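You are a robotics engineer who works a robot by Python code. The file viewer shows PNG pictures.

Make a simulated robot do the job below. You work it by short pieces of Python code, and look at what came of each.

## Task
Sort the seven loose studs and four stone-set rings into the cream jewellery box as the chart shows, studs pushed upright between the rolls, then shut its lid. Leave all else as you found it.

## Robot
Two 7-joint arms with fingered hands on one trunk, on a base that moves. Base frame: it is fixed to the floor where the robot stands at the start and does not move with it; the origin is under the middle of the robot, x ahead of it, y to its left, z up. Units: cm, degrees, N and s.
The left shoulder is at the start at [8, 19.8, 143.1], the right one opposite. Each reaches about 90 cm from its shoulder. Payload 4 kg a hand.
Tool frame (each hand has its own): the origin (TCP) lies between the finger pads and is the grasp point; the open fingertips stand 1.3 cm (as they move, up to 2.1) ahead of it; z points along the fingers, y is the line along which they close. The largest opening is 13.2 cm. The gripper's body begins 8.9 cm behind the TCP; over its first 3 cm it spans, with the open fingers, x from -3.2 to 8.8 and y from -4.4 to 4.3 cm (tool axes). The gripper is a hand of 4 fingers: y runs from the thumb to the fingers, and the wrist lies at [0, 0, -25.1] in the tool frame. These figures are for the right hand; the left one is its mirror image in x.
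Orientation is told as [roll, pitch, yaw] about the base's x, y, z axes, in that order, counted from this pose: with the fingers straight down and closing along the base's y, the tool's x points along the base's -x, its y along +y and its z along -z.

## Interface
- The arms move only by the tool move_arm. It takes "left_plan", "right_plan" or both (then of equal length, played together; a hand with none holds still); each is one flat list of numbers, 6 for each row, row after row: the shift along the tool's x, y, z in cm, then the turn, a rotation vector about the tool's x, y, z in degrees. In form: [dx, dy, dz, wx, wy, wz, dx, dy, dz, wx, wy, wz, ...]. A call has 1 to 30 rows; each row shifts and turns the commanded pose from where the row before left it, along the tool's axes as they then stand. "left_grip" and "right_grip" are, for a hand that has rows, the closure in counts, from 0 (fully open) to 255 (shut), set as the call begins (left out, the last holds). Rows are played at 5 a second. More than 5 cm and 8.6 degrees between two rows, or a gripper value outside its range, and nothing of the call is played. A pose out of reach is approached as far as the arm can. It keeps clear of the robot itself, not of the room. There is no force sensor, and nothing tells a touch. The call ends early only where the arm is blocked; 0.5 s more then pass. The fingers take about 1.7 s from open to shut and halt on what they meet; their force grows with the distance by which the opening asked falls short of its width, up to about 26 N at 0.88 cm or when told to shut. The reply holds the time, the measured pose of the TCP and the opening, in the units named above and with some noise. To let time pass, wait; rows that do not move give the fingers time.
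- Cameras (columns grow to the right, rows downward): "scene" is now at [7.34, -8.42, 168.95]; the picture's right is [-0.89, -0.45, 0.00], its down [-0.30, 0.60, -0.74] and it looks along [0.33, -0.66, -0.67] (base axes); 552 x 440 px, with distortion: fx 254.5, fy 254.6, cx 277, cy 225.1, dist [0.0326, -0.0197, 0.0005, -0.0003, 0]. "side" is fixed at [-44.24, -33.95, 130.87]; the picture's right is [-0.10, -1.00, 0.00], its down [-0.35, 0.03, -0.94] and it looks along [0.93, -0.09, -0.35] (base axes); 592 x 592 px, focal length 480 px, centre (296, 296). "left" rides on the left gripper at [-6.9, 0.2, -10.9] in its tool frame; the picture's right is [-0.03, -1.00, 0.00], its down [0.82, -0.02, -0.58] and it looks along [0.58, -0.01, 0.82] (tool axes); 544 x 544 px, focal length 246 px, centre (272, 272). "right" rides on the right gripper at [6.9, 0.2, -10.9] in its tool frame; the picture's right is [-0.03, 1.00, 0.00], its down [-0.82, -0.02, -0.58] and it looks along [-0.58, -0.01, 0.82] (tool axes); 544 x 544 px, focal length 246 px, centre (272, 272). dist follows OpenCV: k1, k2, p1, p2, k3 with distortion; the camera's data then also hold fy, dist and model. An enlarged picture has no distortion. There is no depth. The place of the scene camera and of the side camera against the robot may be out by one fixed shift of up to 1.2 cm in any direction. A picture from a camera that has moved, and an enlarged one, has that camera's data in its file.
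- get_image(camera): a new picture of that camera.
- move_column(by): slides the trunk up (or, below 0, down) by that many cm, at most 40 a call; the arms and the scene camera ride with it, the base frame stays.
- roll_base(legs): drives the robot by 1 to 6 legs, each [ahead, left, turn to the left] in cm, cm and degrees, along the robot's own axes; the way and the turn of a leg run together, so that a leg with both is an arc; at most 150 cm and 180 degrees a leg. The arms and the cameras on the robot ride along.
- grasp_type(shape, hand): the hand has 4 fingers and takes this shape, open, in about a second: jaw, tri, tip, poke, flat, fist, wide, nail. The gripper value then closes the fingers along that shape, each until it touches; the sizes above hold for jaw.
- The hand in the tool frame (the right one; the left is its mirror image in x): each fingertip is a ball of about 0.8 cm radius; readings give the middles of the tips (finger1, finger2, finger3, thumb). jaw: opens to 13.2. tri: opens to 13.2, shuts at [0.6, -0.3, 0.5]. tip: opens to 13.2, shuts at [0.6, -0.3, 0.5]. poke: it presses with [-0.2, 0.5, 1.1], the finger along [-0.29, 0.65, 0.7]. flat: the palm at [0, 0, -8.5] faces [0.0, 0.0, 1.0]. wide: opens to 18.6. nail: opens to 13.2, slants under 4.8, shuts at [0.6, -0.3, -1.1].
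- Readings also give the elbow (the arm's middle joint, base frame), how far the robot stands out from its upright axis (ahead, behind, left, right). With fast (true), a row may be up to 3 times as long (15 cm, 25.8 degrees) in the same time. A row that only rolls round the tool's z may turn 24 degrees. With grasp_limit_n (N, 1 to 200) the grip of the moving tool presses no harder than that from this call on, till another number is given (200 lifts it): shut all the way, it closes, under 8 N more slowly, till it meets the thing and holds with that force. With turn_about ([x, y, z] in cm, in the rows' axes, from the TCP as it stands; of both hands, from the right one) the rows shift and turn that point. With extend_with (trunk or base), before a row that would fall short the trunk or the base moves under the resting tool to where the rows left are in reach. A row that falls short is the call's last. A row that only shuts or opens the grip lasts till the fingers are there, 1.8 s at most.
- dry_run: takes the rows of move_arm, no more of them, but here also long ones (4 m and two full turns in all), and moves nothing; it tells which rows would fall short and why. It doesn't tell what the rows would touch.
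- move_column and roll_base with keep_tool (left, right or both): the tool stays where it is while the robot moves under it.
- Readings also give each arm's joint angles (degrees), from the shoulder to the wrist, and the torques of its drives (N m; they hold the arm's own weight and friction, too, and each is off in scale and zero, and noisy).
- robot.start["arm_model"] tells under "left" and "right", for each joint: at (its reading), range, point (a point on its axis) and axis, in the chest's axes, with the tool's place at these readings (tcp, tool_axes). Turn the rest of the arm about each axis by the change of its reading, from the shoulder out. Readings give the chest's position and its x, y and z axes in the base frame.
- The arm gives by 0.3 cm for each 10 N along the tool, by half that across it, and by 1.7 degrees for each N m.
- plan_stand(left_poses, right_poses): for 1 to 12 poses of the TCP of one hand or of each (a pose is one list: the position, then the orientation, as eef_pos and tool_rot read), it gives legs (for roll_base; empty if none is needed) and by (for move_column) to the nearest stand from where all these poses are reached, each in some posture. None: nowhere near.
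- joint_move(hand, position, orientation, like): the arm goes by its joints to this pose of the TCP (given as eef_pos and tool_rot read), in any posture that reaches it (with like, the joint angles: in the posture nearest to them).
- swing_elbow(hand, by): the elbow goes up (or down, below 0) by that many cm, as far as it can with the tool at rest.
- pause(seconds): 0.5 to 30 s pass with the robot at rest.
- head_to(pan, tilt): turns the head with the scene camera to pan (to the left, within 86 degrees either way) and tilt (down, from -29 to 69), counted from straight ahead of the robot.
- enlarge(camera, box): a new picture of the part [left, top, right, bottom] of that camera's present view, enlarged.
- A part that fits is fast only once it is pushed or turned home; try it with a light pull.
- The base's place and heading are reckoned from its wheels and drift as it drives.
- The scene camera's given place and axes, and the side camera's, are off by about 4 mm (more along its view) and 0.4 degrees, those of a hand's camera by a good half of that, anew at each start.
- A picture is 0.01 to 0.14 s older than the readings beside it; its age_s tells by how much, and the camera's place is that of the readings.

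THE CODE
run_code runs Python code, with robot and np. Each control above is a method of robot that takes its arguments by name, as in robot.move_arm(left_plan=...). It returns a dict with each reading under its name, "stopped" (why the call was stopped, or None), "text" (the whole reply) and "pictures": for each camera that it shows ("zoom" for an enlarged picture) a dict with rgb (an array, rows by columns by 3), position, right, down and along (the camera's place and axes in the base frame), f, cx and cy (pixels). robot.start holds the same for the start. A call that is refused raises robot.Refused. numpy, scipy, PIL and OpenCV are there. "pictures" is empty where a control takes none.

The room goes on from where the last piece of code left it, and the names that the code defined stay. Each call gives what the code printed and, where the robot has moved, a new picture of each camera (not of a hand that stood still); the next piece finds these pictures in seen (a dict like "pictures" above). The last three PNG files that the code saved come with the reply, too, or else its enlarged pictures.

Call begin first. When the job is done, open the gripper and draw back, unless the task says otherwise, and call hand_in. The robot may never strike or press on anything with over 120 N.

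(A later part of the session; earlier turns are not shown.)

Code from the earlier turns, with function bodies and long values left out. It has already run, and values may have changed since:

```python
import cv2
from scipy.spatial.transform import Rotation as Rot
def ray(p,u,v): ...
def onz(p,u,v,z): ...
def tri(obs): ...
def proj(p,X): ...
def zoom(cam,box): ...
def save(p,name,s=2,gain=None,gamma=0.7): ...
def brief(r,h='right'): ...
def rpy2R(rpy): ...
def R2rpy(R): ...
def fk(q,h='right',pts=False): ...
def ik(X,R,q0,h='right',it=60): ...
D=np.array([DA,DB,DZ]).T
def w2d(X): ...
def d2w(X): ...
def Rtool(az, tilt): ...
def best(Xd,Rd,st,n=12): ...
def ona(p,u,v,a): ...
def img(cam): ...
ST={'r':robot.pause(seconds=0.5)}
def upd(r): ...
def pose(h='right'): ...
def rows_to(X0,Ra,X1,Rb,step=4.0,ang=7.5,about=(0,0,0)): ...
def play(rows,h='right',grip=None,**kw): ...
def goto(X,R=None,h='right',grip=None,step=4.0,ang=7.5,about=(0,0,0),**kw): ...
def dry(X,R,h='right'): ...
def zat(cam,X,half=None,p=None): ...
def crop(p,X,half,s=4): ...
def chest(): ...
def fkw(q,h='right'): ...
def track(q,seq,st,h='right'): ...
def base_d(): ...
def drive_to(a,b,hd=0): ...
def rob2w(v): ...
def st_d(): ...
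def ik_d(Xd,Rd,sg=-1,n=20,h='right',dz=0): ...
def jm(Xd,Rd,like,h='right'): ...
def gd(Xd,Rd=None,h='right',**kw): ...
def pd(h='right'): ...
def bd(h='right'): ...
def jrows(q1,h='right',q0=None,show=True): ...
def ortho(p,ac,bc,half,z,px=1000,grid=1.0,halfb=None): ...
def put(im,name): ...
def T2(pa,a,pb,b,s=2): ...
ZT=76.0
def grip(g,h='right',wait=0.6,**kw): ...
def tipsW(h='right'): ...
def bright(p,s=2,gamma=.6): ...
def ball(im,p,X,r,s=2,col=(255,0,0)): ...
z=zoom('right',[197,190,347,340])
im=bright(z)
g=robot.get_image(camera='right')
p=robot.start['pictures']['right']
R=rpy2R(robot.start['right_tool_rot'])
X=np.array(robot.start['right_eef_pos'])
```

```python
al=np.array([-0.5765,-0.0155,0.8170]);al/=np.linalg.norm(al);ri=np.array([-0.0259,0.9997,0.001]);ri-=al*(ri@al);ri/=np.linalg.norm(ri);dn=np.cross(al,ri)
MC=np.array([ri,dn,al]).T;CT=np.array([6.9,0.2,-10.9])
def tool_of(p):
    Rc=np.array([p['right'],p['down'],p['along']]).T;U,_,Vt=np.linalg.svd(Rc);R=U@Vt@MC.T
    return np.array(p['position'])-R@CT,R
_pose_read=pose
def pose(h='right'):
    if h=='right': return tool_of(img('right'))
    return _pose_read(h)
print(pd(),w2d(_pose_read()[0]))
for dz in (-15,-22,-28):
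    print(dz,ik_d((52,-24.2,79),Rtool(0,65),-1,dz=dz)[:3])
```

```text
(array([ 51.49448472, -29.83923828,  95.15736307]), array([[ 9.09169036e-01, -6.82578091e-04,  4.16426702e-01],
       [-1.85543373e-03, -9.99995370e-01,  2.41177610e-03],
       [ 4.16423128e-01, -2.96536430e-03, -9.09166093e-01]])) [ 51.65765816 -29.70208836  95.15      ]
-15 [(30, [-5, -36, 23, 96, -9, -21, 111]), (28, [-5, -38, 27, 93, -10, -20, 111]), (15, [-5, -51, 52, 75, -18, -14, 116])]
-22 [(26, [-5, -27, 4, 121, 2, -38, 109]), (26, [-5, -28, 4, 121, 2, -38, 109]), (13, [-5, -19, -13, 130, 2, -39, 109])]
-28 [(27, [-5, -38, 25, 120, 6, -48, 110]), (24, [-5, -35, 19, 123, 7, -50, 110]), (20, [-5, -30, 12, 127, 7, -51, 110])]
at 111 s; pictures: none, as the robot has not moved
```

```python
drive_to(-6,-6)
gd((50,-25,90),Rtool(0,40));bd()
r=upd(robot.move_column(by=-20,keep_tool='right'));bd();bd('left')
print(dry(d2w((52,-24.2,82)),D@Rtool(0,65)))
```

```text
base [-5.79 -5.92] 0.1 None
t 113.9 None right desk [ 50.34 -24.83  89.71] x [0.768 0.001 0.64 ] z [ 0.64  -0.001 -0.768] w 1.62 [[1.76, 1.56, -1.08], [-1.83, 1.57, -1.09], [-1.78, -1.6, -1.08], [1.84, -1.68, -1.06]] q [-1.1, -26.2, 45.4, 70.1, 14.3, -57.7, 107.2] chest 142.79
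t 119.2 None right desk [ 50.4  -24.87  89.99] x [ 0.767 -0.002  0.642] z [ 0.642 -0.001 -0.767] w 1.62 [[1.76, 1.56, -1.08], [-1.83, 1.57, -1.09], [-1.78, -1.6, -1.08], [1.84, -1.68, -1.06]] q [-1.1, -29.9, 55.8, 84.9, 23.5, -84.1, 115.5] chest 129.69
t 119.2 None left desk [10.08 40.11 87.39] x [0.822 0.569 0.   ] z [-0.003  0.004 -1.   ] w 13.17 [[-1.81, 7.44, 0.55], [1.86, 7.38, 0.5], [1.78, -7.39, 0.53], [-1.81, -7.4, 0.57]] q [72.7, -44.3, 66.6, 91.7, 117.4, 150.8, -10.6] chest 129.69
every row is in reach
right fingertips at the last pose, as now bent (base frame): [[43.4, -38.3, 84.0], [41.9, -37.9, 80.7], [42.7, -34.8, 80.7], [44.2, -35.1, 84.0]]
at 119 s; pictures: scene, right, left, side
```

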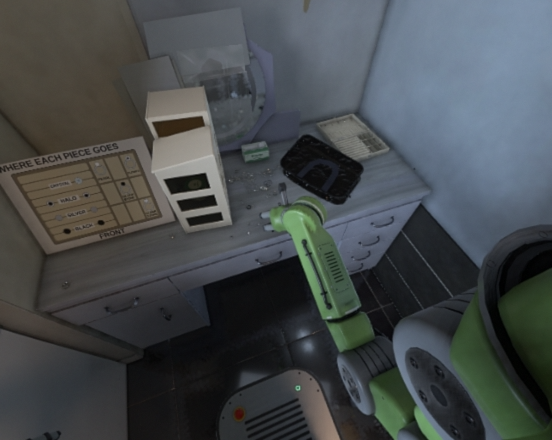

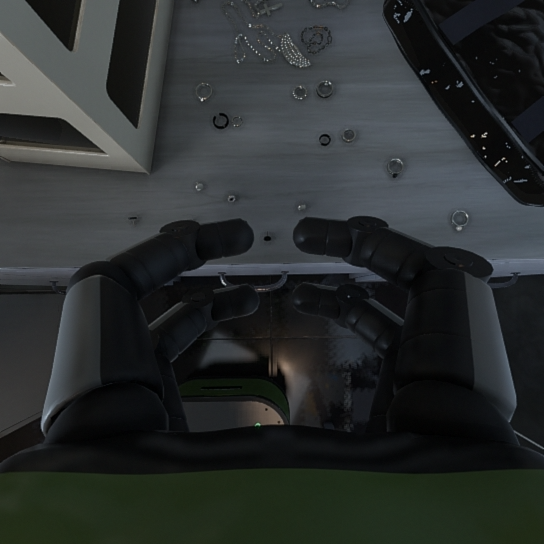

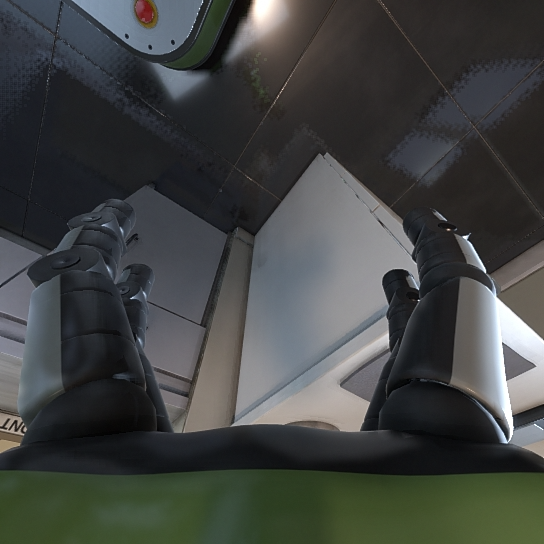

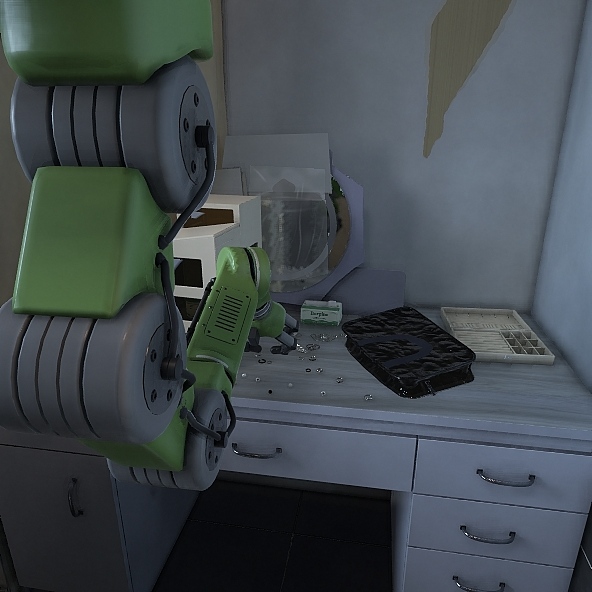

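```python
gd((52,-24.2,88),Rtool(0,50))
r=upd(robot.move_column(by=-7,keep_tool='right'));print(r['text'][:300]);bd()
gd((54,-24.2,82),Rtool(0,65));bd()
z=zoom('right',[197,190,347,340]);im=bright(z)
for t in tipsW(): ball(im,z,t,0.8)
put(im,'a.png');H1=z
```

```text
time_s: 122.0
left_eef_pos: [20.27, 36.18, 80.55]
left_tool_rot: [-0.3, 0.0, -160.3]
left_width: 13.17
left_shape: jaw
left_fingertips: [[-1.81, 7.44, 0.55], [1.86, 7.38, 0.5], [1.78, -7.39, 0.53], [-1.81, -7.4, 0.57]]
left_joint angles: [72.7, -43.0, 64.4, 92.7, 117.1, 151.1, -10.9]
left_joint torq
t 122.0 None right desk [ 52.03 -24.03  87.82] x [ 0.644 -0.001  0.765] z [ 0.765 -0.002 -0.644] w 1.62 [[1.76, 1.56, -1.08], [-1.83, 1.57, -1.09], [-1.78, -1.6, -1.08], [1.84, -1.68, -1.06]] q [-2.6, -30.0, 52.9, 92.1, 19.2, -76.8, 114.5] chest 123.06
t 123.1 None right desk [ 54.37 -24.31  82.  ] x [ 0.424 -0.001  0.906] z [ 0.906  0.002 -0.424] w 1.62 [[1.76, 1.56, -1.08], [-1.83, 1.57, -1.09], [-1.78, -1.6, -1.08], [1.84, -1.68, -1.06]] q [-2.0, -27.4, 36.8, 88.3, 6.8, -37.9, 103.3] chest 123.06
at 123 s; pictures: scene, right, left, side, a.png
```

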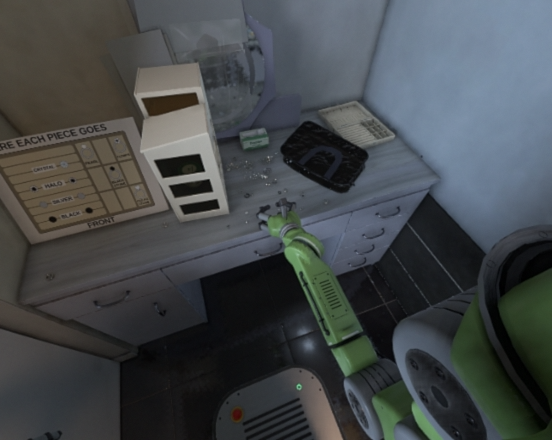

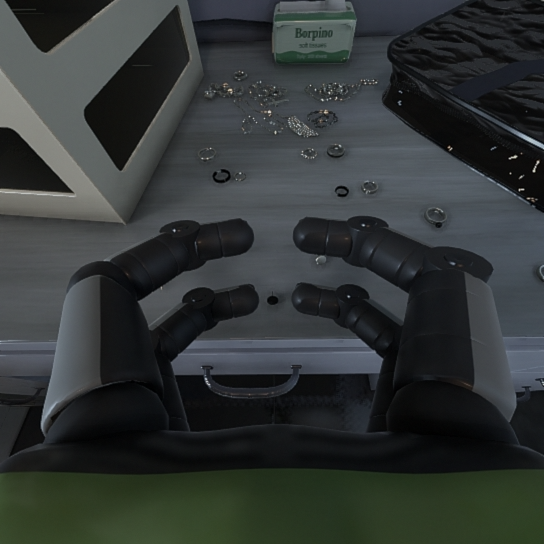

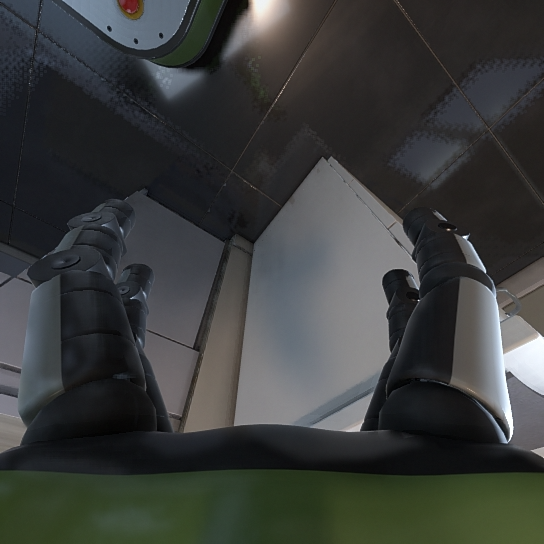

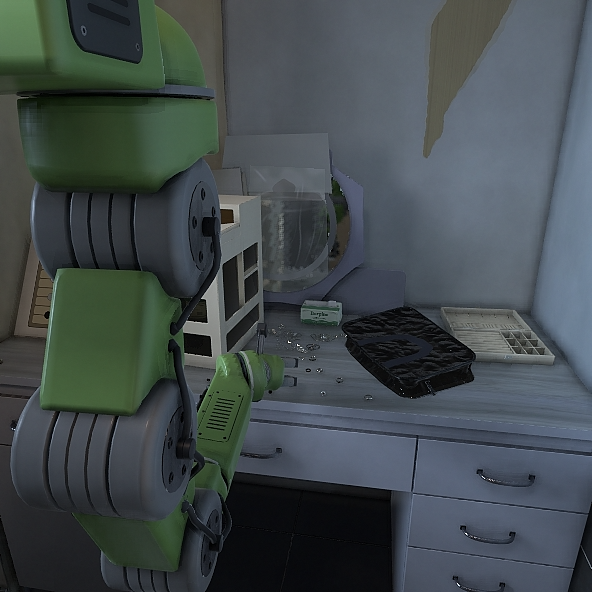

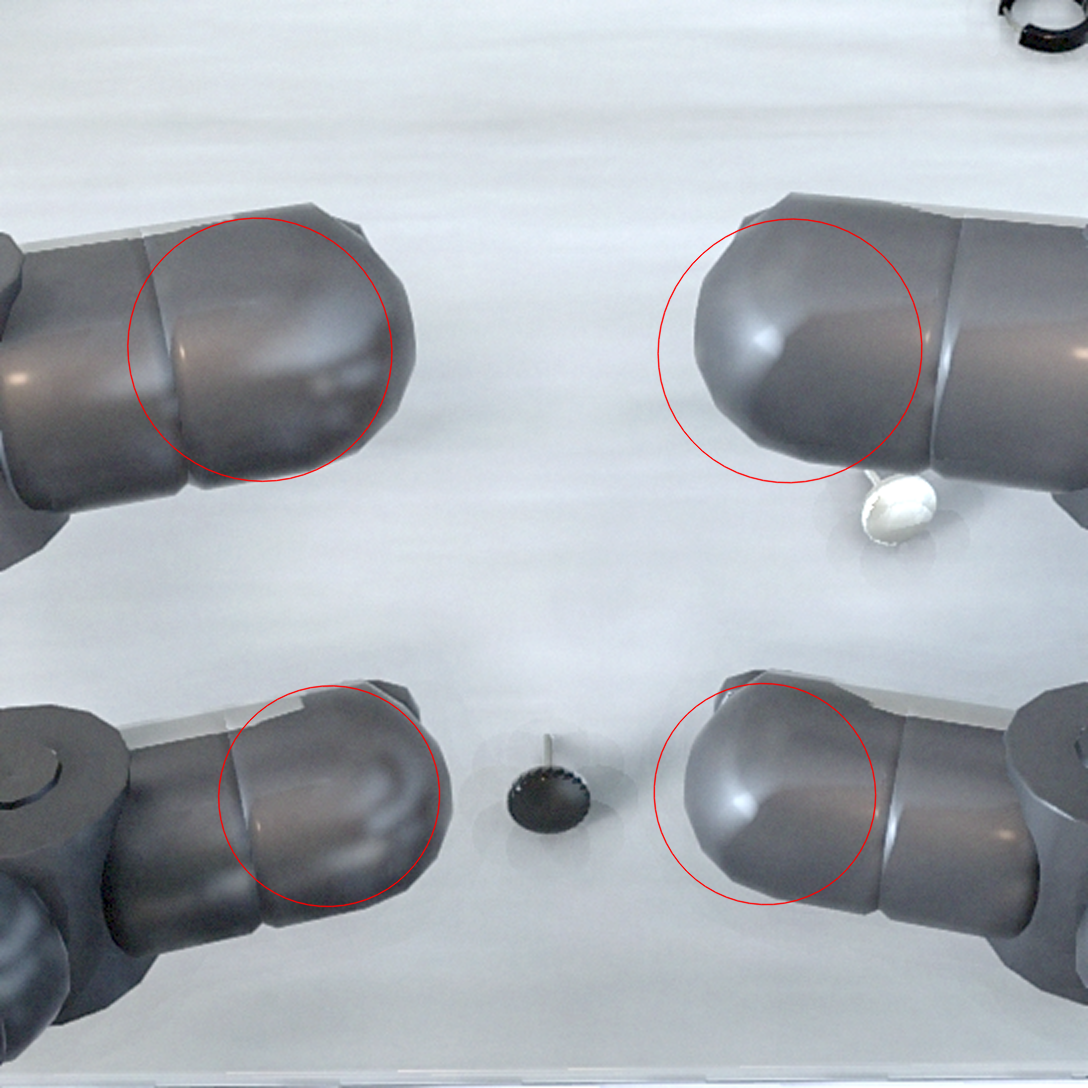

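```python
def blob(p,X,rad=0.7,thr=0.55):
    u,v=proj(p,X);n=int(rad*p['f']/((X-p['position'])@p['along']));g=p['rgb'].astype(float).mean(2)
    u0,v0=int(u)-n,int(v)-n;sub=g[v0:v0+2*n,u0:u0+2*n];m=(sub<thr*np.median(np.r_[sub[0],sub[-1]])).astype(np.uint8)
    m=cv2.morphologyEx(m,cv2.MORPH_OPEN,np.ones((5,5),np.uint8))
    cs,_=cv2.findContours(m,cv2.RETR_EXTERNAL,cv2.CHAIN_APPROX_NONE);c=min(cs,key=lambda c:np.linalg.norm(c[:,0].mean(0)-n))
    M=cv2.moments(cv2.convexHull(c));e=cv2.fitEllipse(cv2.convexHull(c))
    return u0+M['m10']/M['m00']+.5,v0+M['m01']/M['m00']+.5,e[1]
Hs=onz(H1,548/2,800/2,76.45);print(w2d(Hs))
obs=[];ims=[]
for X in [(54.3,-24.3,82),(52.6,-20.8,82),(52.6,-27.8,82),(48.5,-24.3,81),(52.6,-24.3,82)]:
    gd(X,Rtool(0,65));upd(robot.pause(seconds=0.5));z=zat('right',Hs);u,v,e=blob(z,Hs);obs.append((z,u,v));ims.append(crop(z,Hs,90,2))
    print(pd()[0].round(2),round(u,1),round(v,1),np.round(e,1))
X,e=tri(obs);print(w2d(X),e);save(np.hstack(ims),'a.png',1)
```

```text
[ 54.43958053 -24.21559274  76.45      ]
[ 54.17 -24.27  82.  ] 277.3 274.2 [59.2 86.1]
[ 52.39 -21.03  82.19] 272.0 272.2 [62.9 67.3]
[ 52.59 -27.7   82.18] 278.8 272.6 [57.1 80.3]
[ 48.56 -24.21  80.63] 277.1 278.5 [62.8 67.3]
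[ 52.48 -24.09  82.24] 269.2 274.9 [57.6 75.2]
[ 54.5054575  -24.24799946  76.25928136] [0.03, 0.04, 0.01, 0.04, 0.07]
at 130 s; pictures: scene, right, side, a.png
```

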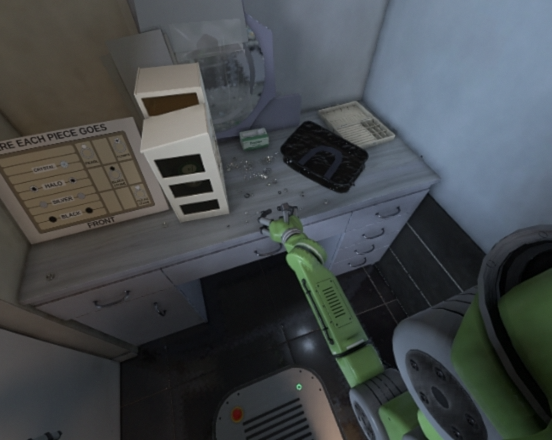

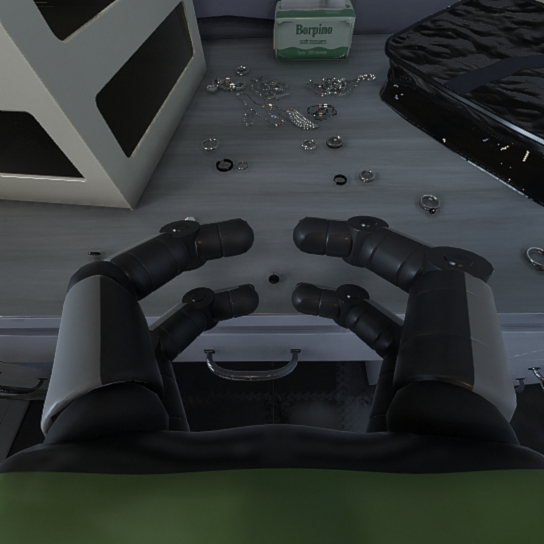

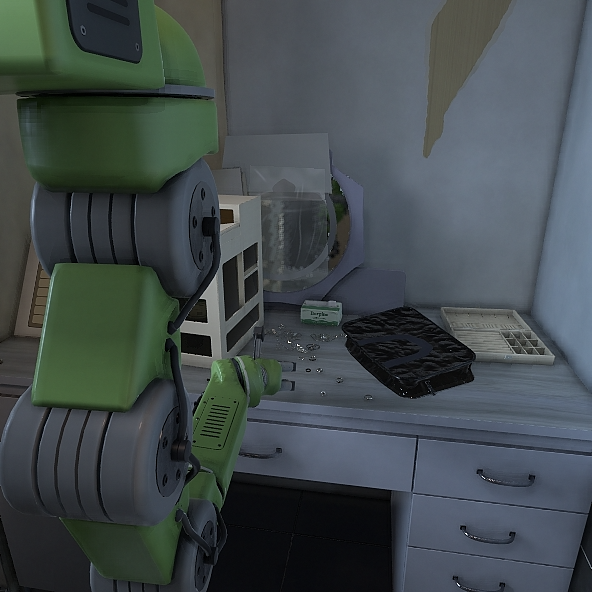

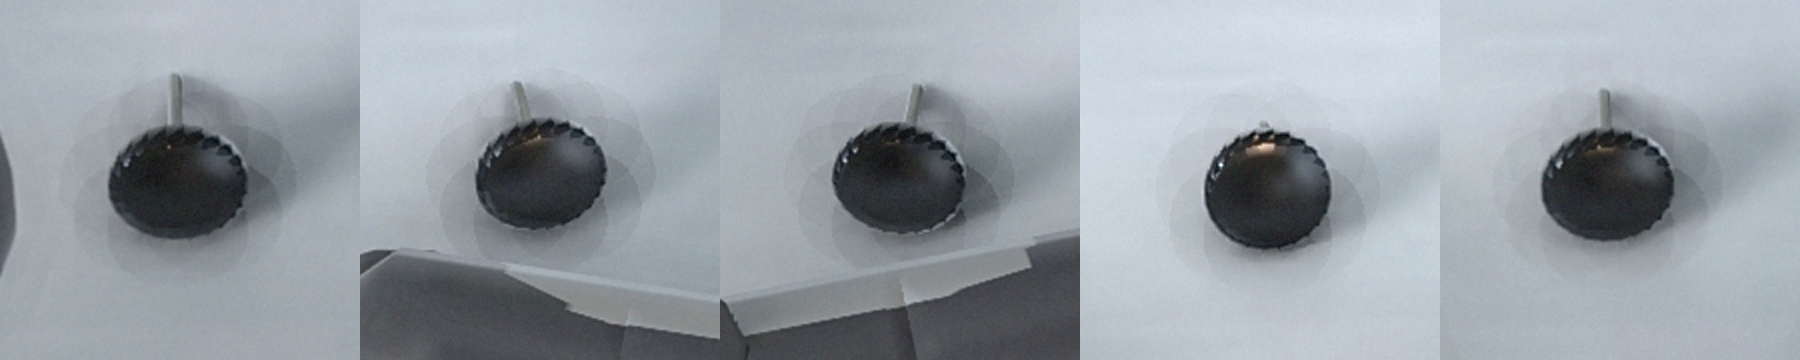

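```python
def cuv(p,X,half,s,x,y):
    u,v=proj(p,X);return int(round(u))+(x-half*s)/s,int(round(v))+(y-half*s)/s
ob2=[(o[0],*cuv(o[0],Hs,90,2,*xy)) for o,xy in zip(obs,[(178,182),(181,174),(179,178),(188,189),(168,185)])]
X,e=tri(ob2);print(w2d(X),e);Hs2=X
X0,R0_=pd()
for d in [(0.1,0,0)]*4+[(-0.1,0,0)]*4+[(0,0.1,0)]*3+[(0,-0.1,0)]*3+[(0,0,-0.1)]*4+[(0,0,0.1)]*4:
    play([np.r_[R0_.T@np.array(d),0,0,0]]);X1,R1=pd();print(d,(X1-X0).round(3),np.degrees(Rot.from_matrix(R0_.T@R1).as_rotvec()).round(2))
```

```text
[ 54.46578087 -24.20886306  76.38928414] [0.01, 0.06, 0.02, 0.07, 0.08]
(0.1, 0, 0) [ 0.158  0.083 -0.041] [-0.05  0.07  0.11]
(0.1, 0, 0) [ 0.347 -0.027 -0.069] [ 0.09  0.09 -0.06]
(0.1, 0, 0) [ 0.442  0.018 -0.225] [0.05 0.04 0.05]
(0.1, 0, 0) [ 0.424  0.08  -0.18 ] [-0.01  0.    0.01]
(-0.1, 0, 0) [ 0.25  -0.013 -0.195] [-0.    0.04  0.04]
(-0.1, 0, 0) [ 0.134 -0.067 -0.145] [ 0.01 -0.04 -0.04]
(-0.1, 0, 0) [ 0.116  0.031 -0.181] [ 0.05 -0.01 -0.01]
(-0.1, 0, 0) [ 0.059 -0.105 -0.11 ] [0.03 0.08 0.11]
(0, 0.1, 0) [ 0.064 -0.116 -0.108] [0.02 0.1  0.11]
(0, 0.1, 0) [ 0.177  0.042 -0.089] [-0.    0.    0.05]
(0, 0.1, 0) [ 0.125  0.089 -0.21 ] [0.01 0.   0.11]
(0, -0.1, 0) [ 0.196 -0.019 -0.261] [ 0.03  0.07 -0.01]
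(0, -0.1, 0) [ 0.126 -0.088 -0.221] [-0.02 -0.01  0.05]
(0, -0.1, 0) [ 0.122 -0.122 -0.136] [ 0.02  0.03 -0.02]
(0, 0, -0.1) [ 0.162 -0.116 -0.175] [ 0.01  0.04 -0.04]
(0, 0, -0.1) [ 0.091 -0.143 -0.508] [-0.01  0.1   0.13]
(0, 0, -0.1) [ 0.092 -0.145 -0.507] [-0.02  0.1   0.12]
(0, 0, -0.1) [ 0.22  -0.238 -0.506] [ 0.04 -0.05 -0.05]
(0, 0, 0.1) [ 0.094 -0.155 -0.497] [ 0.03 -0.06 -0.02]
(0, 0, 0.1) [ 0.186 -0.144 -0.439] [ 0.03  0.01 -0.02]
(0, 0, 0.1) [ 0.208 -0.126 -0.268] [-0.06  0.01 -0.02]
(0, 0, 0.1) [ 0.014 -0.083 -0.147] [0.04 0.1  0.03]
at 141 s; pictures: scene, side
```

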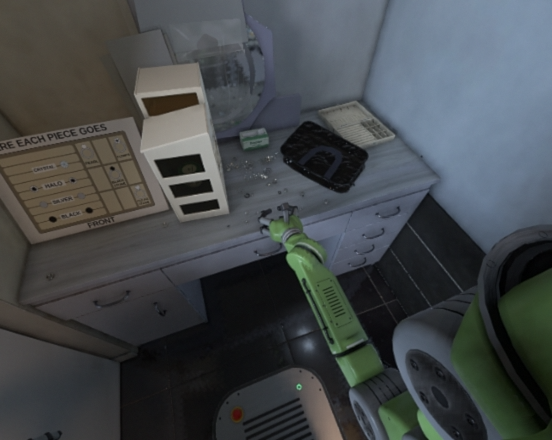

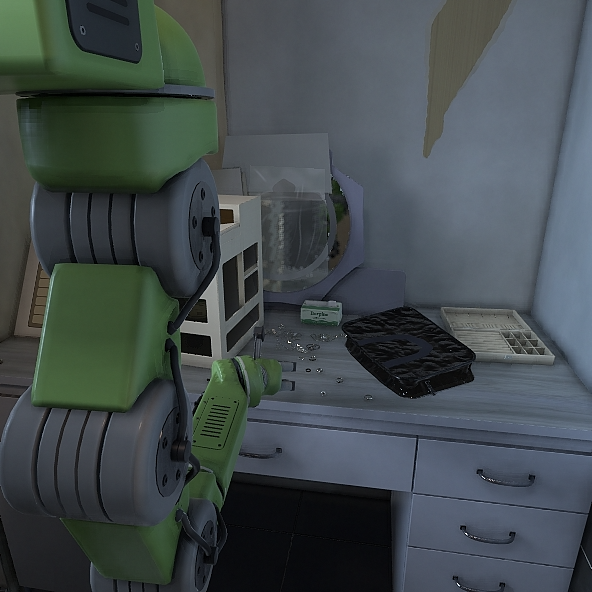

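```python
BOX=[229,235,319,325]
def gray(p): return cv2.GaussianBlur(p['rgb'].astype(np.float32).mean(2),(0,0),1.0)
def match(g,tp):
    m=cv2.matchTemplate(g,tp,cv2.TM_CCOEFF_NORMED);_,sc,_,(x,y)=cv2.minMaxLoc(m)
    def sub(a,b,c): return 0.5*(a-c)/(a-2*b+c)
    dx=sub(m[y,x-1],m[y,x],m[y,x+1]) if 0<x<m.shape[1]-1 else 0;dy=sub(m[y-1,x],m[y,x],m[y+1,x]) if 0<y<m.shape[0]-1 else 0
    return np.array([x+dx+tp.shape[1]/2,y+dy+tp.shape[0]/2]),sc
z=zoom('right',BOX);u,v=proj(z,Hs2).round().astype(int);tp=gray(z)[v-45:v+45,u-45:u+45];uv0,_=match(gray(z),tp)
X0,R0_=pd();Xc=X0.copy();Rw=D@R0_;cam0=z['position'];k=((Hs2-cam0)@z['along'])/z['f'];z0=z
for d in [(0.1,0,0)]*3+[(-0.1,0,0)]*3+[(0,0.1,0)]*3+[(0,-0.1,0)]*3+[(0,0,-0.1)]*3+[(0,0,0.1)]*3+[(0,0,0)]*2:
    play([np.r_[R0_.T@np.array(d),0,0,0]]);Xc=Xc+d;z=zoom('right',BOX);uv,sc=match(gray(z),tp)
    zz=dict(z0);zz['position']=cam0+D@(Xc-X0)
    print(d,'seen',((uv-uv0)*k).round(3),'cmd',((proj(zz,Hs2)-proj(z0,Hs2))*k).round(3),'read',((proj(z,Hs2)-proj(z0,Hs2))*k).round(3))
```

```text
(0.1, 0, 0) seen [0.006 0.103] cmd [0.001 0.088] read [-0.027  0.203]
(0.1, 0, 0) seen [0.023 0.288] cmd [0.002 0.177] read [0.07 0.38]
(0.1, 0, 0) seen [0.064 0.236] cmd [0.003 0.266] read [-0.051  0.355]
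(-0.1, 0, 0) seen [0.076 0.219] cmd [0.002 0.177] read [-0.046  0.348]
(-0.1, 0, 0) seen [0.069 0.055] cmd [0.001 0.088] read [0.017 0.086]
(-0.1, 0, 0) seen [ 0.052 -0.015] cmd [0. 0.] read [-0.08   0.038]
(0, 0.1, 0) seen [ 0.1   -0.072] cmd [ 0.1   -0.002] read [ 0.027 -0.037]
(0, 0.1, 0) seen [ 0.261 -0.054] cmd [ 0.2   -0.003] read [ 0.252 -0.041]
(0, 0.1, 0) seen [0.312 0.036] cmd [ 0.3   -0.005] read [0.254 0.052]
(0, -0.1, 0) seen [ 0.291 -0.045] cmd [ 0.2   -0.003] read [0.354 0.037]
(0, -0.1, 0) seen [ 0.105 -0.012] cmd [ 0.1   -0.002] read [ 0.145 -0.017]
(0, -0.1, 0) seen [ 0.037 -0.014] cmd [0. 0.] read [0.008 0.028]
(0, 0, -0.1) seen [-0.001 -0.107] cmd [-0.002 -0.048] read [0.03  0.012]
(0, 0, -0.1) seen [ 0.042 -0.122] cmd [-0.003 -0.096] read [ 0.115 -0.052]
(0, 0, -0.1) seen [ 0.009 -0.142] cmd [-0.005 -0.145] read [-0.036 -0.002]
(0, 0, 0.1) seen [ 0.045 -0.06 ] cmd [-0.003 -0.096] read [ 0.03  -0.024]
(0, 0, 0.1) seen [0.02  0.043] cmd [-0.002 -0.048] read [0.077 0.144]
(0, 0, 0.1) seen [0.103 0.082] cmd [0. 0.] read [-0.015  0.203]
(0, 0, 0) seen [0.034 0.09 ] cmd [0. 0.] read [0.114 0.132]
(0, 0, 0) seen [0.035 0.091] cmd [0. 0.] read [0.12  0.136]
at 151 s; pictures: scene, side, 322_zoom.png, 324_zoom.png, 326_zoom.png
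```

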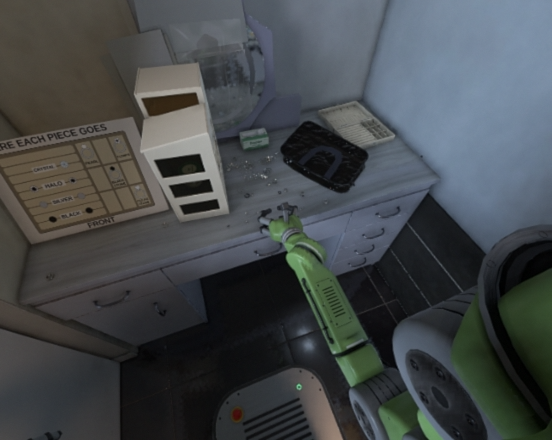

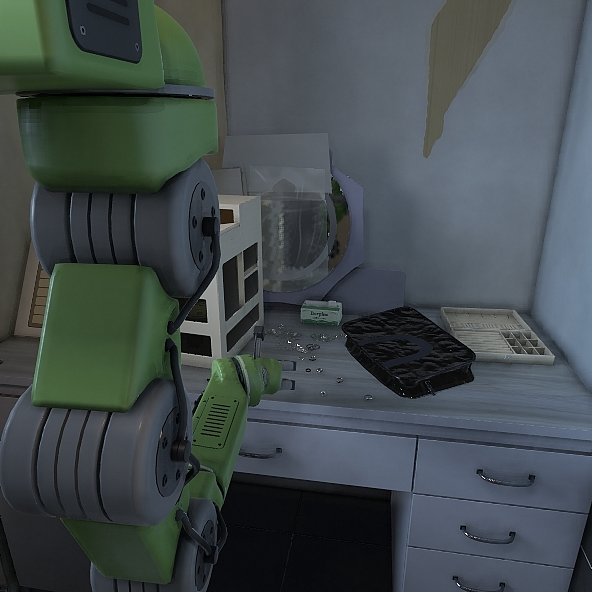

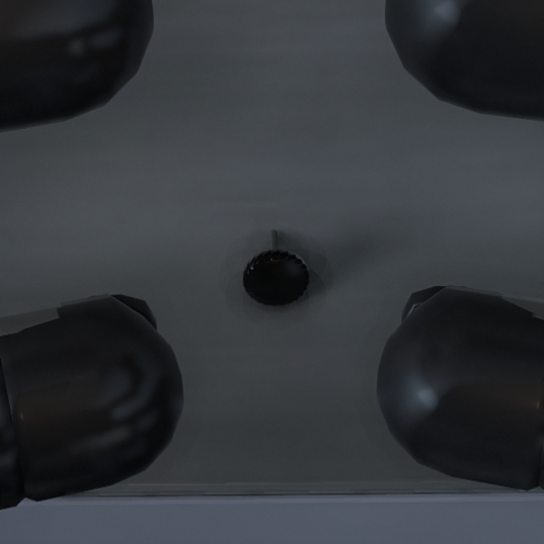

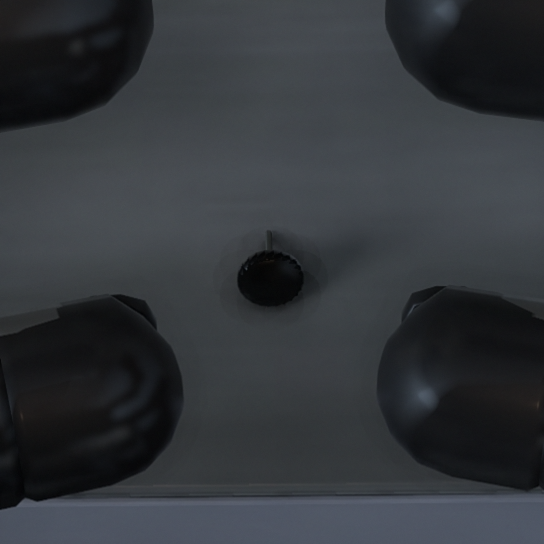

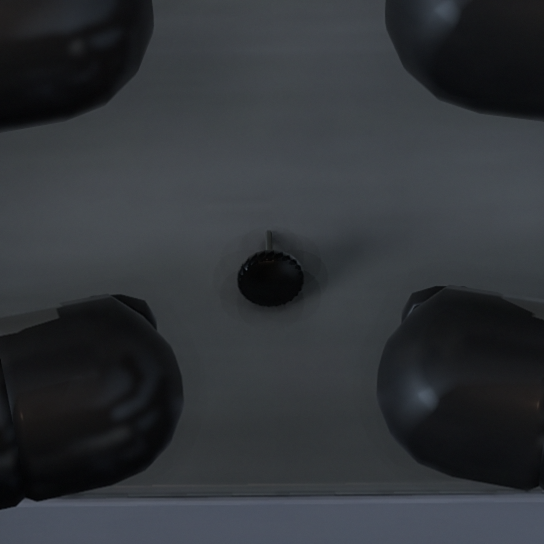

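```python
BALL=np.array([-1.75,0.16,-1.06])
def pick_pose(H,az,tilt=65,dz=0.72,hb=0.85):
    # H: head centre (desk frame); returns TCP so that the ball centre is hb over the desk and the head dz ahead of it
    R=Rtool(az,tilt);t=np.radians(tilt);dx=-((ZT+hb-H[2])-dz*np.cos(t))/np.sin(t)
    return np.array(H)-R@(BALL+[dx,0,dz]),R,BALL+[dx,0,dz]
def fine(Xd,Rd,n=2,tol=0.12,**kw):
    for i in range(n):
        gd(Xd,Rd,**kw);X,R=pd()
        if np.linalg.norm(X-Xd)<tol:break
    return X
Hd=w2d(Hs2);Xp,Rp_,TG=pick_pose(Hd,0);print(Xp,TG)
fine(Xp+[0,0,2],Rp_);print(fine(Xp+[0,0,.6],Rp_,step=.7));bd()
PB=[227,252,317,342]
def look(name='a.png',marks=(),box=PB,s=2):
    z=zoom('right',box);im=bright(z,s);X,R=tool_of(z)
    for m in marks:
        u,v=proj(z,X+R@m)*s;cv2.drawMarker(im,(int(u),int(v)),(255,0,0),cv2.MARKER_CROSS,24,1)
    if name: put(im,name)
    return z,im
z,_=look(marks=[TG,BALL])
zs=zat('scene',Hs2,23);save(zs,'b.png',2)
```

```text
[ 55.58645231 -24.04886306  77.98806327] [-1.9226022  0.16      -0.34     ]
[ 55.69555561 -23.90286768  78.48860706]
t 152.8 None right desk [ 55.7  -23.9   78.49] x [0.425 0.003 0.905] z [ 0.905  0.004 -0.425] w 1.62 [[1.76, 1.56, -1.08], [-1.83, 1.57, -1.09], [-1.78, -1.6, -1.08], [1.84, -1.68, -1.06]] q [-2.6, -23.6, 34.6, 80.8, 2.9, -31.1, 103.4] chest 123.13
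at 153 s; pictures: scene, right, side, a.png, b.png
```

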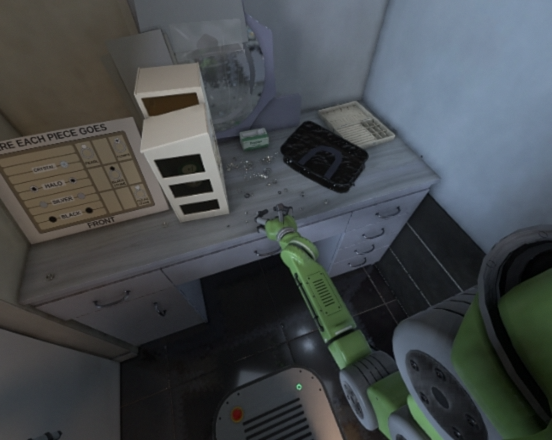

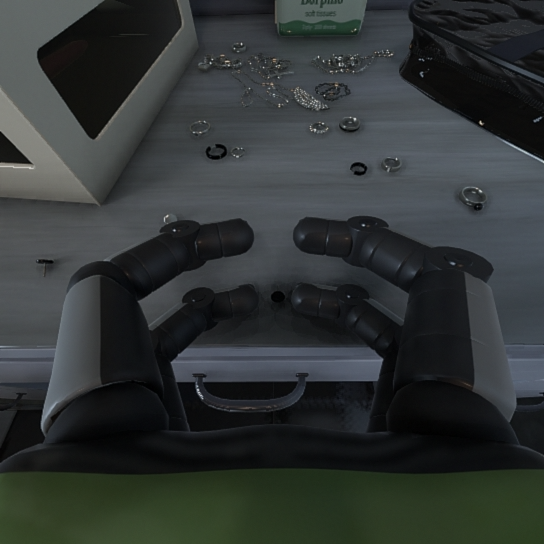

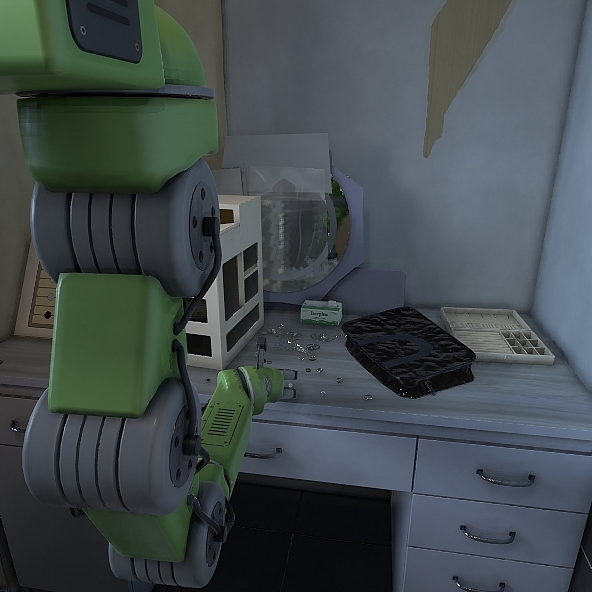

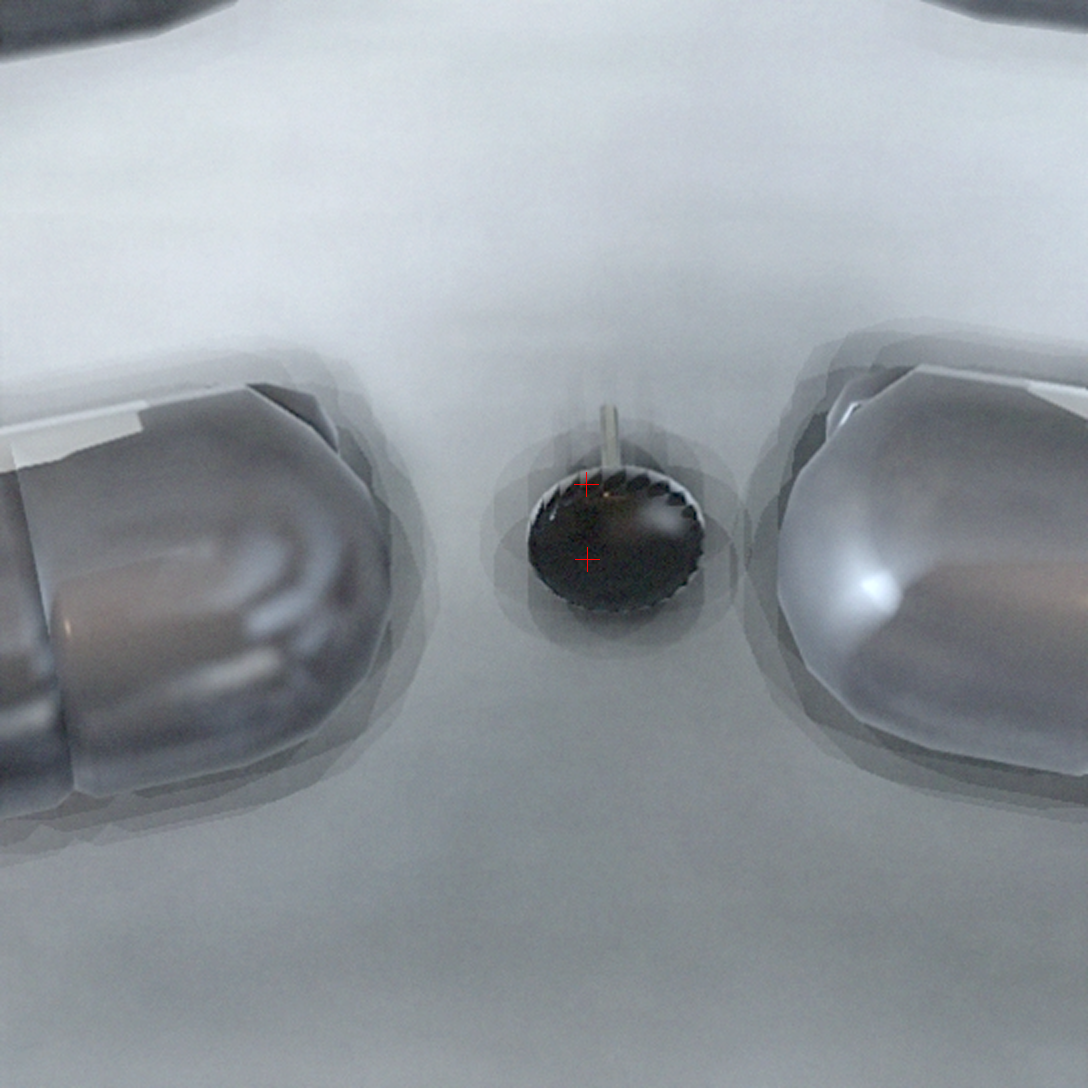

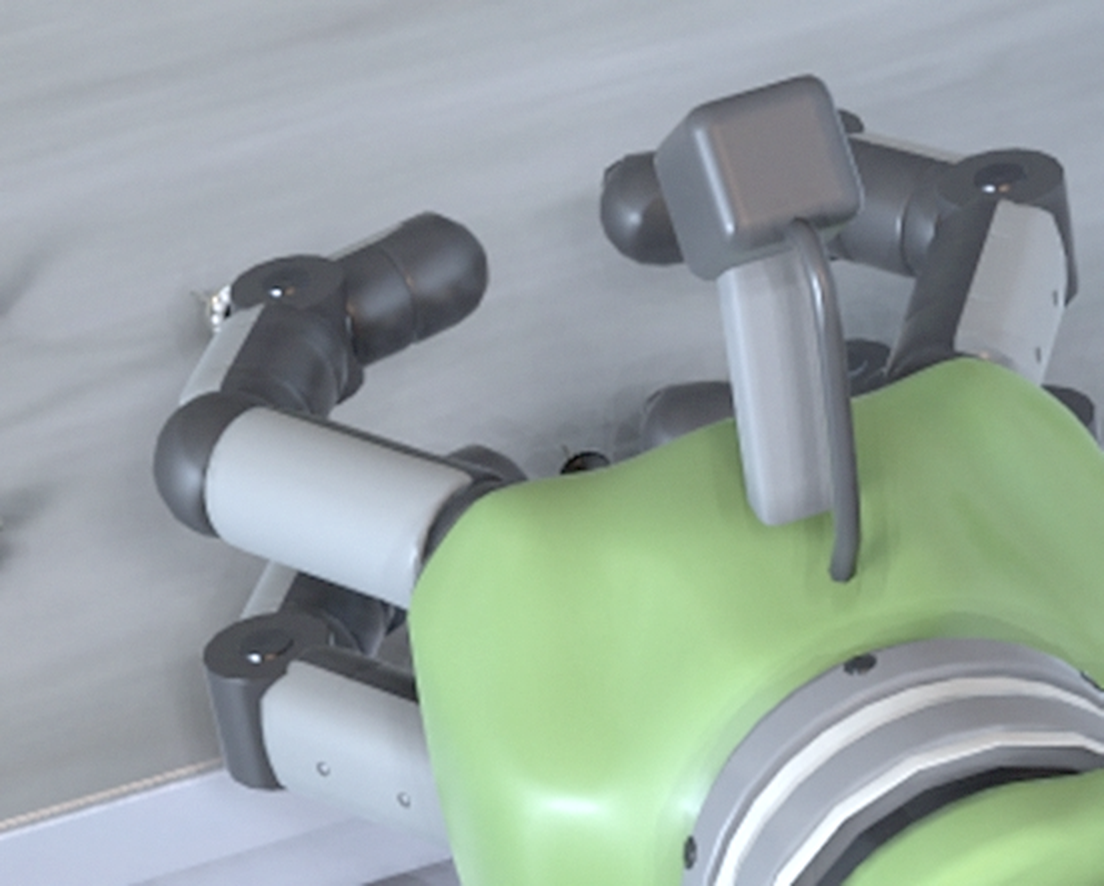

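```python
def nudge(d,**kw):
    X,R=pd();return play([np.r_[R.T@np.array(d,float),0,0,0]],**kw)
def match_s(g,g0,c,hw=50):
    best_=None
    for s in np.arange(0.92,1.12,0.004):
        M=np.array([[s,0,hw-.5-s*(c[0]-.5)],[0,s,hw-.5-s*(c[1]-.5)]]);tp=cv2.warpAffine(g0,M,(2*hw,2*hw))
        uv,sc=match(g,tp)
        if best_ is None or sc>best_[2]:best_=(uv,s,sc)
    return best_
g0=gray(z);c0=np.array([617,539])/2;fl=g0[190:400,60:200].copy();fr=g0[180:390,385:530].copy();fl0=match(g0,fl)[0];fr0=match(g0,fr)[0]
nudge((-.08,-.14,0))
for i in range(6):
    r=nudge((0,0,-.13));z=zoom('right',PB);g=gray(z);uv,s,sc=match_s(g,g0,c0);X,R=tool_of(z)
    print(w2d(X).round(2),(uv*2).round(1),round(s,3),round(sc,3),(match(g,fl)[0]-fl0).round(1),(match(g,fr)[0]-fr0).round(1),r['right_joint torques'][1:6],r['right_fingertips'][1:3])
z,_=look(marks=[TG,BALL])
```

```text
[ 55.53 -24.18  78.38] [577.9 522.4] 1.004 0.992 [0.2 0. ] [-0.   0.1] [5.71, 12.43, 4.76, 0.01, 0.97] [[-1.83, 1.57, -1.09], [-1.78, -1.6, -1.08]]
[ 55.47 -24.2   78.19] [565.6 514.2] 1.016 0.989 [ 0.2 -0. ] [0.  0.1] [5.87, 12.3, 4.93, 0.0, 0.95] [[-1.83, 1.57, -1.09], [-1.78, -1.6, -1.08]]
[ 55.58 -24.08  78.07] [587.4 490.5] 1.02 0.99 [ 0.2 -0. ] [0.  0.1] [6.2, 12.36, 4.96, -0.01, 0.96] [[-1.83, 1.57, -1.09], [-1.78, -1.6, -1.08]]
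[ 55.58 -24.18  78.03] [574.  489.6] 1.04 0.988 [0.1 0. ] [-0.4  0.4] [5.08, 11.73, 4.85, 0.14, 0.59] [[-1.83, 1.57, -1.09], [-1.78, -1.6, -1.08]]
[ 55.59 -24.05  77.95] [578.1 489.8] 1.04 0.986 [0.6 0.5] [2.9 2.7] [3.95, 9.73, 3.86, 0.24, 0.28] [[-1.83, 1.57, -1.09], [-1.78, -1.6, -1.08]]
[ 55.56 -24.05  77.95] [577.5 486.2] 1.032 0.985 [ 2.1 -2.1] [3.6 2.8] [3.5, 9.1, 3.28, 0.11, -0.16] [[-1.79, 1.76, -1.01], [-1.78, -1.6, -1.08]]
at 157 s; pictures: scene, right, side, a.png
```

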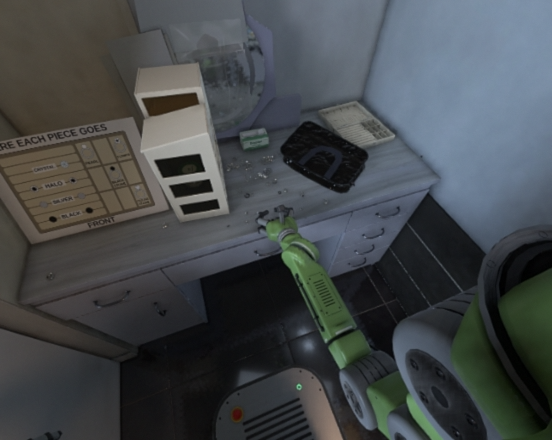

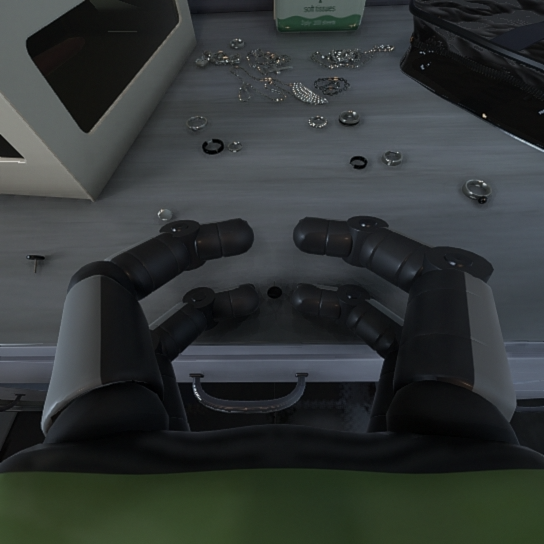

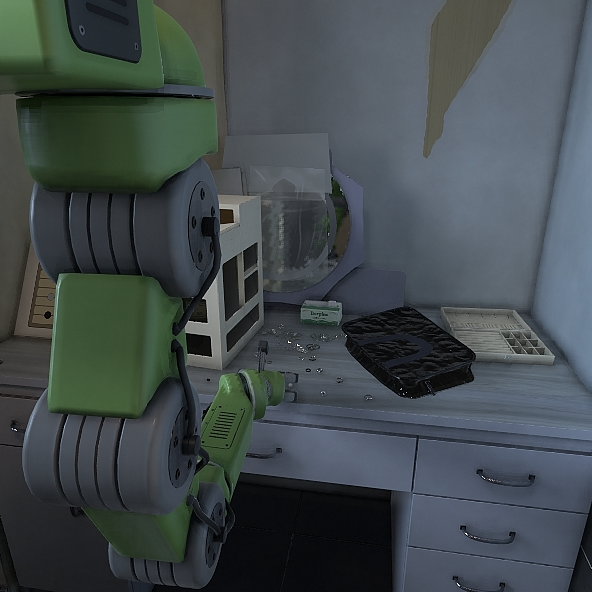

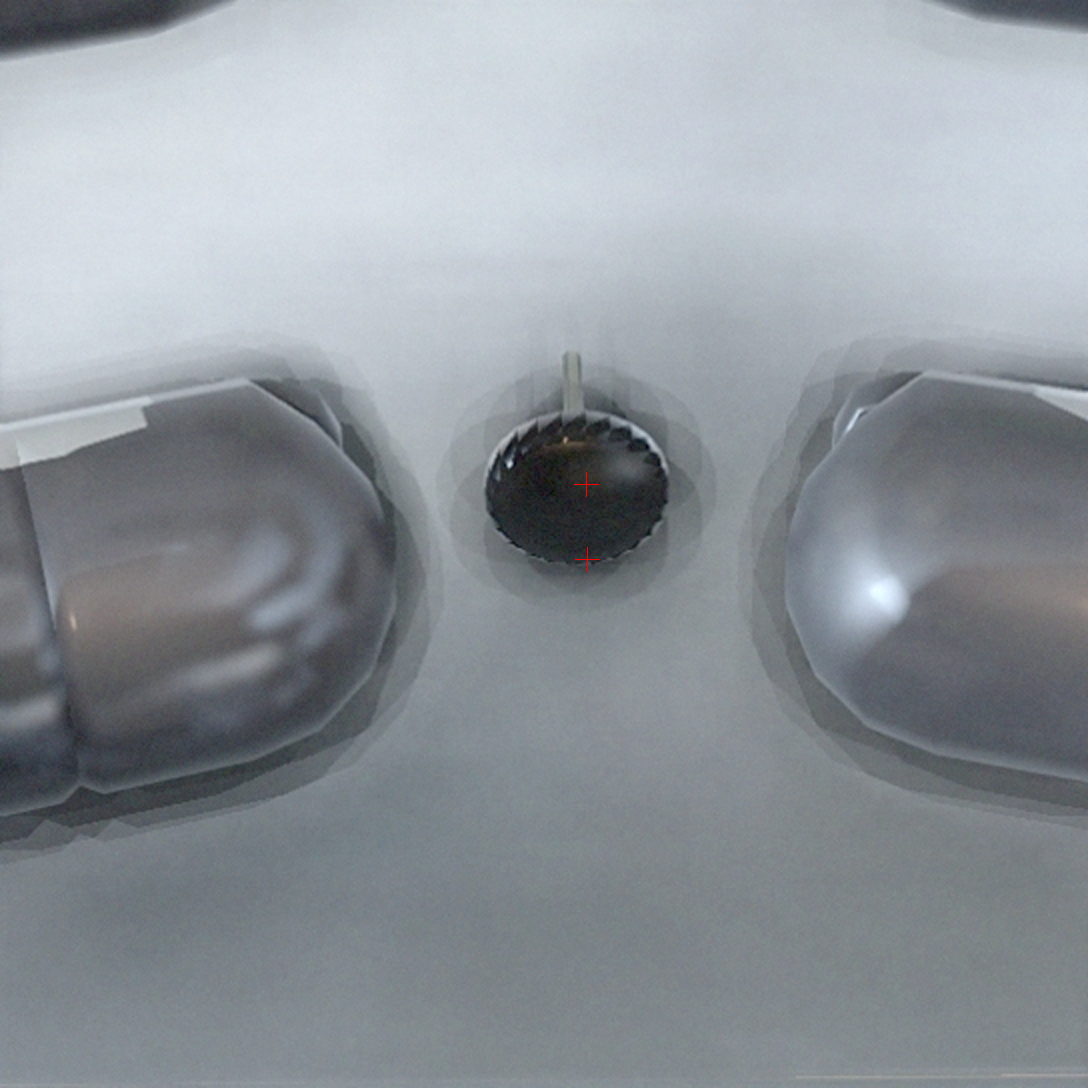

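```python
r=nudge((0,-.03,.38));print(r['right_joint torques'][1:6]);z=zoom('right',PB);uv,s,sc=match_s(gray(z),g0,c0);print(uv*2,s,pd()[0].round(2))
z,im1=look(None,[TG],s=1)
```

```text
[4.39, 10.64, 4.03, 0.11, 0.33]
[574.683   477.55347] 1.032 [ 55.56 -24.01  77.89]
at 157 s; pictures: scene, side, 369_zoom.png, 371_zoom.png
```

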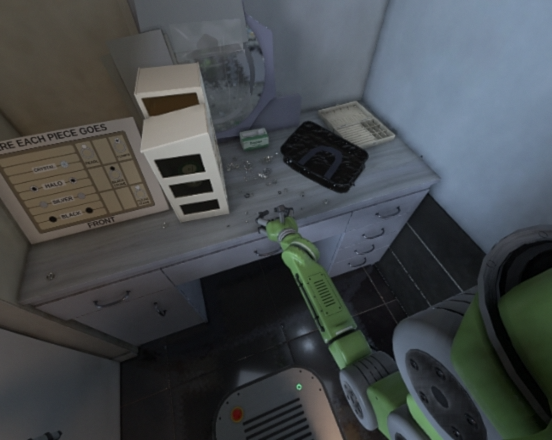

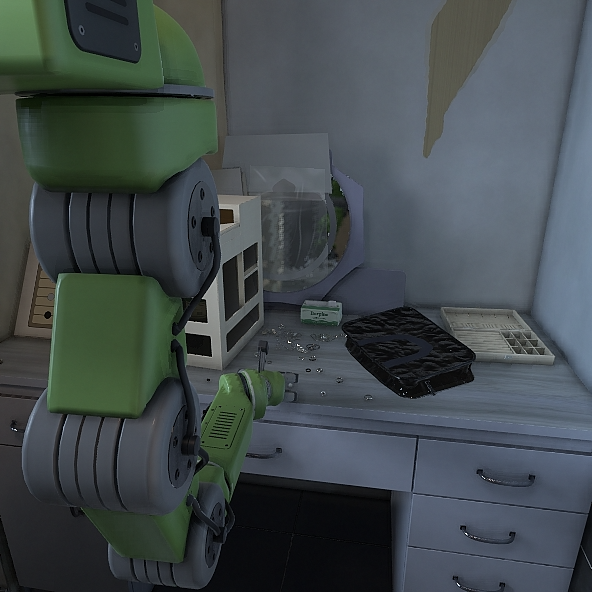

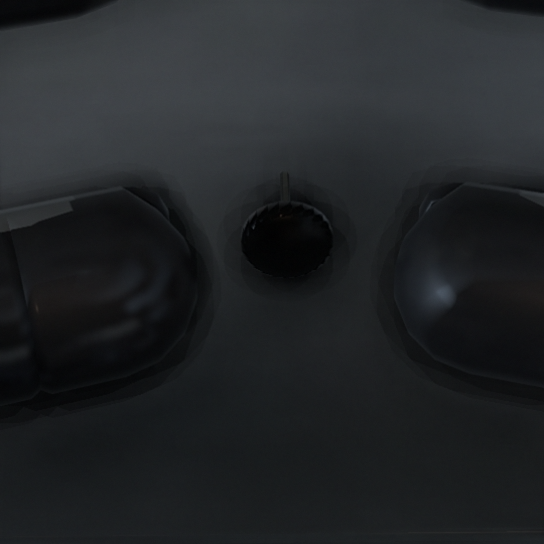

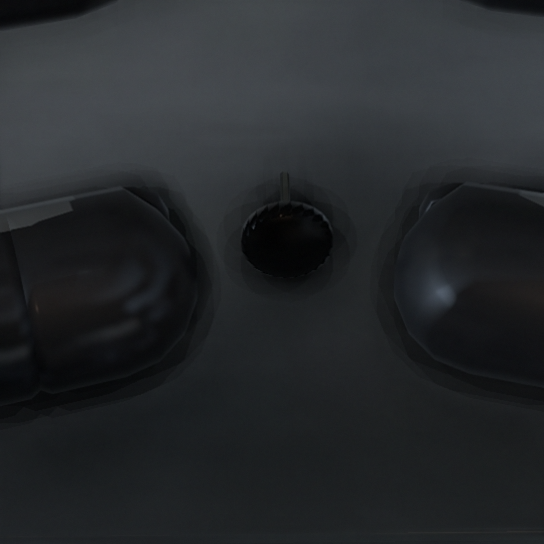

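```python
def rep():
    r=ST['r'];z=zoom('right',PB);g=gray(z);uv,s,sc=match_s(g,g0,c0);X,R=tool_of(z)
    print(w2d(X).round(2),(uv*2).round(1),round(s,3),round(sc,3),(match(g,fl)[0]-fl0).round(1),(match(g,fr)[0]-fr0).round(1),r['right_joint torques'][1:6]);return z
upd(robot.pause(seconds=.5));rep()
for i in range(3):
    nudge((0,0,.1));z=rep()
put(bright(z,1),'a.png')
```

```text
[ 55.55 -24.01  77.89] [572.  472.4] 1.024 0.986 [-5.3 -2.7] [ 6.1 -0.9] [4.39, 10.06, 4.06, 0.1, 0.32]
[ 55.56 -24.03  77.95] [577.7 510.4] 1.028 0.987 [-6.7 -2.8] [ 4.1 -1.7] [6.14, 11.92, 4.72, 0.15, 0.88]
[ 55.59 -24.21  78.23] [569.7 524.3] 1.016 0.989 [ 3.4 -2.5] [-2.  -1.1] [5.44, 12.31, 4.96, 0.15, 0.8]
[ 55.59 -24.11  78.31] [582.2 522.1] 1.012 0.992 [ 3.4 -2.5] [-2.  -1.1] [4.96, 12.49, 5.08, -0.01, 0.82]
at 160 s; pictures: scene, right, side, a.png
```

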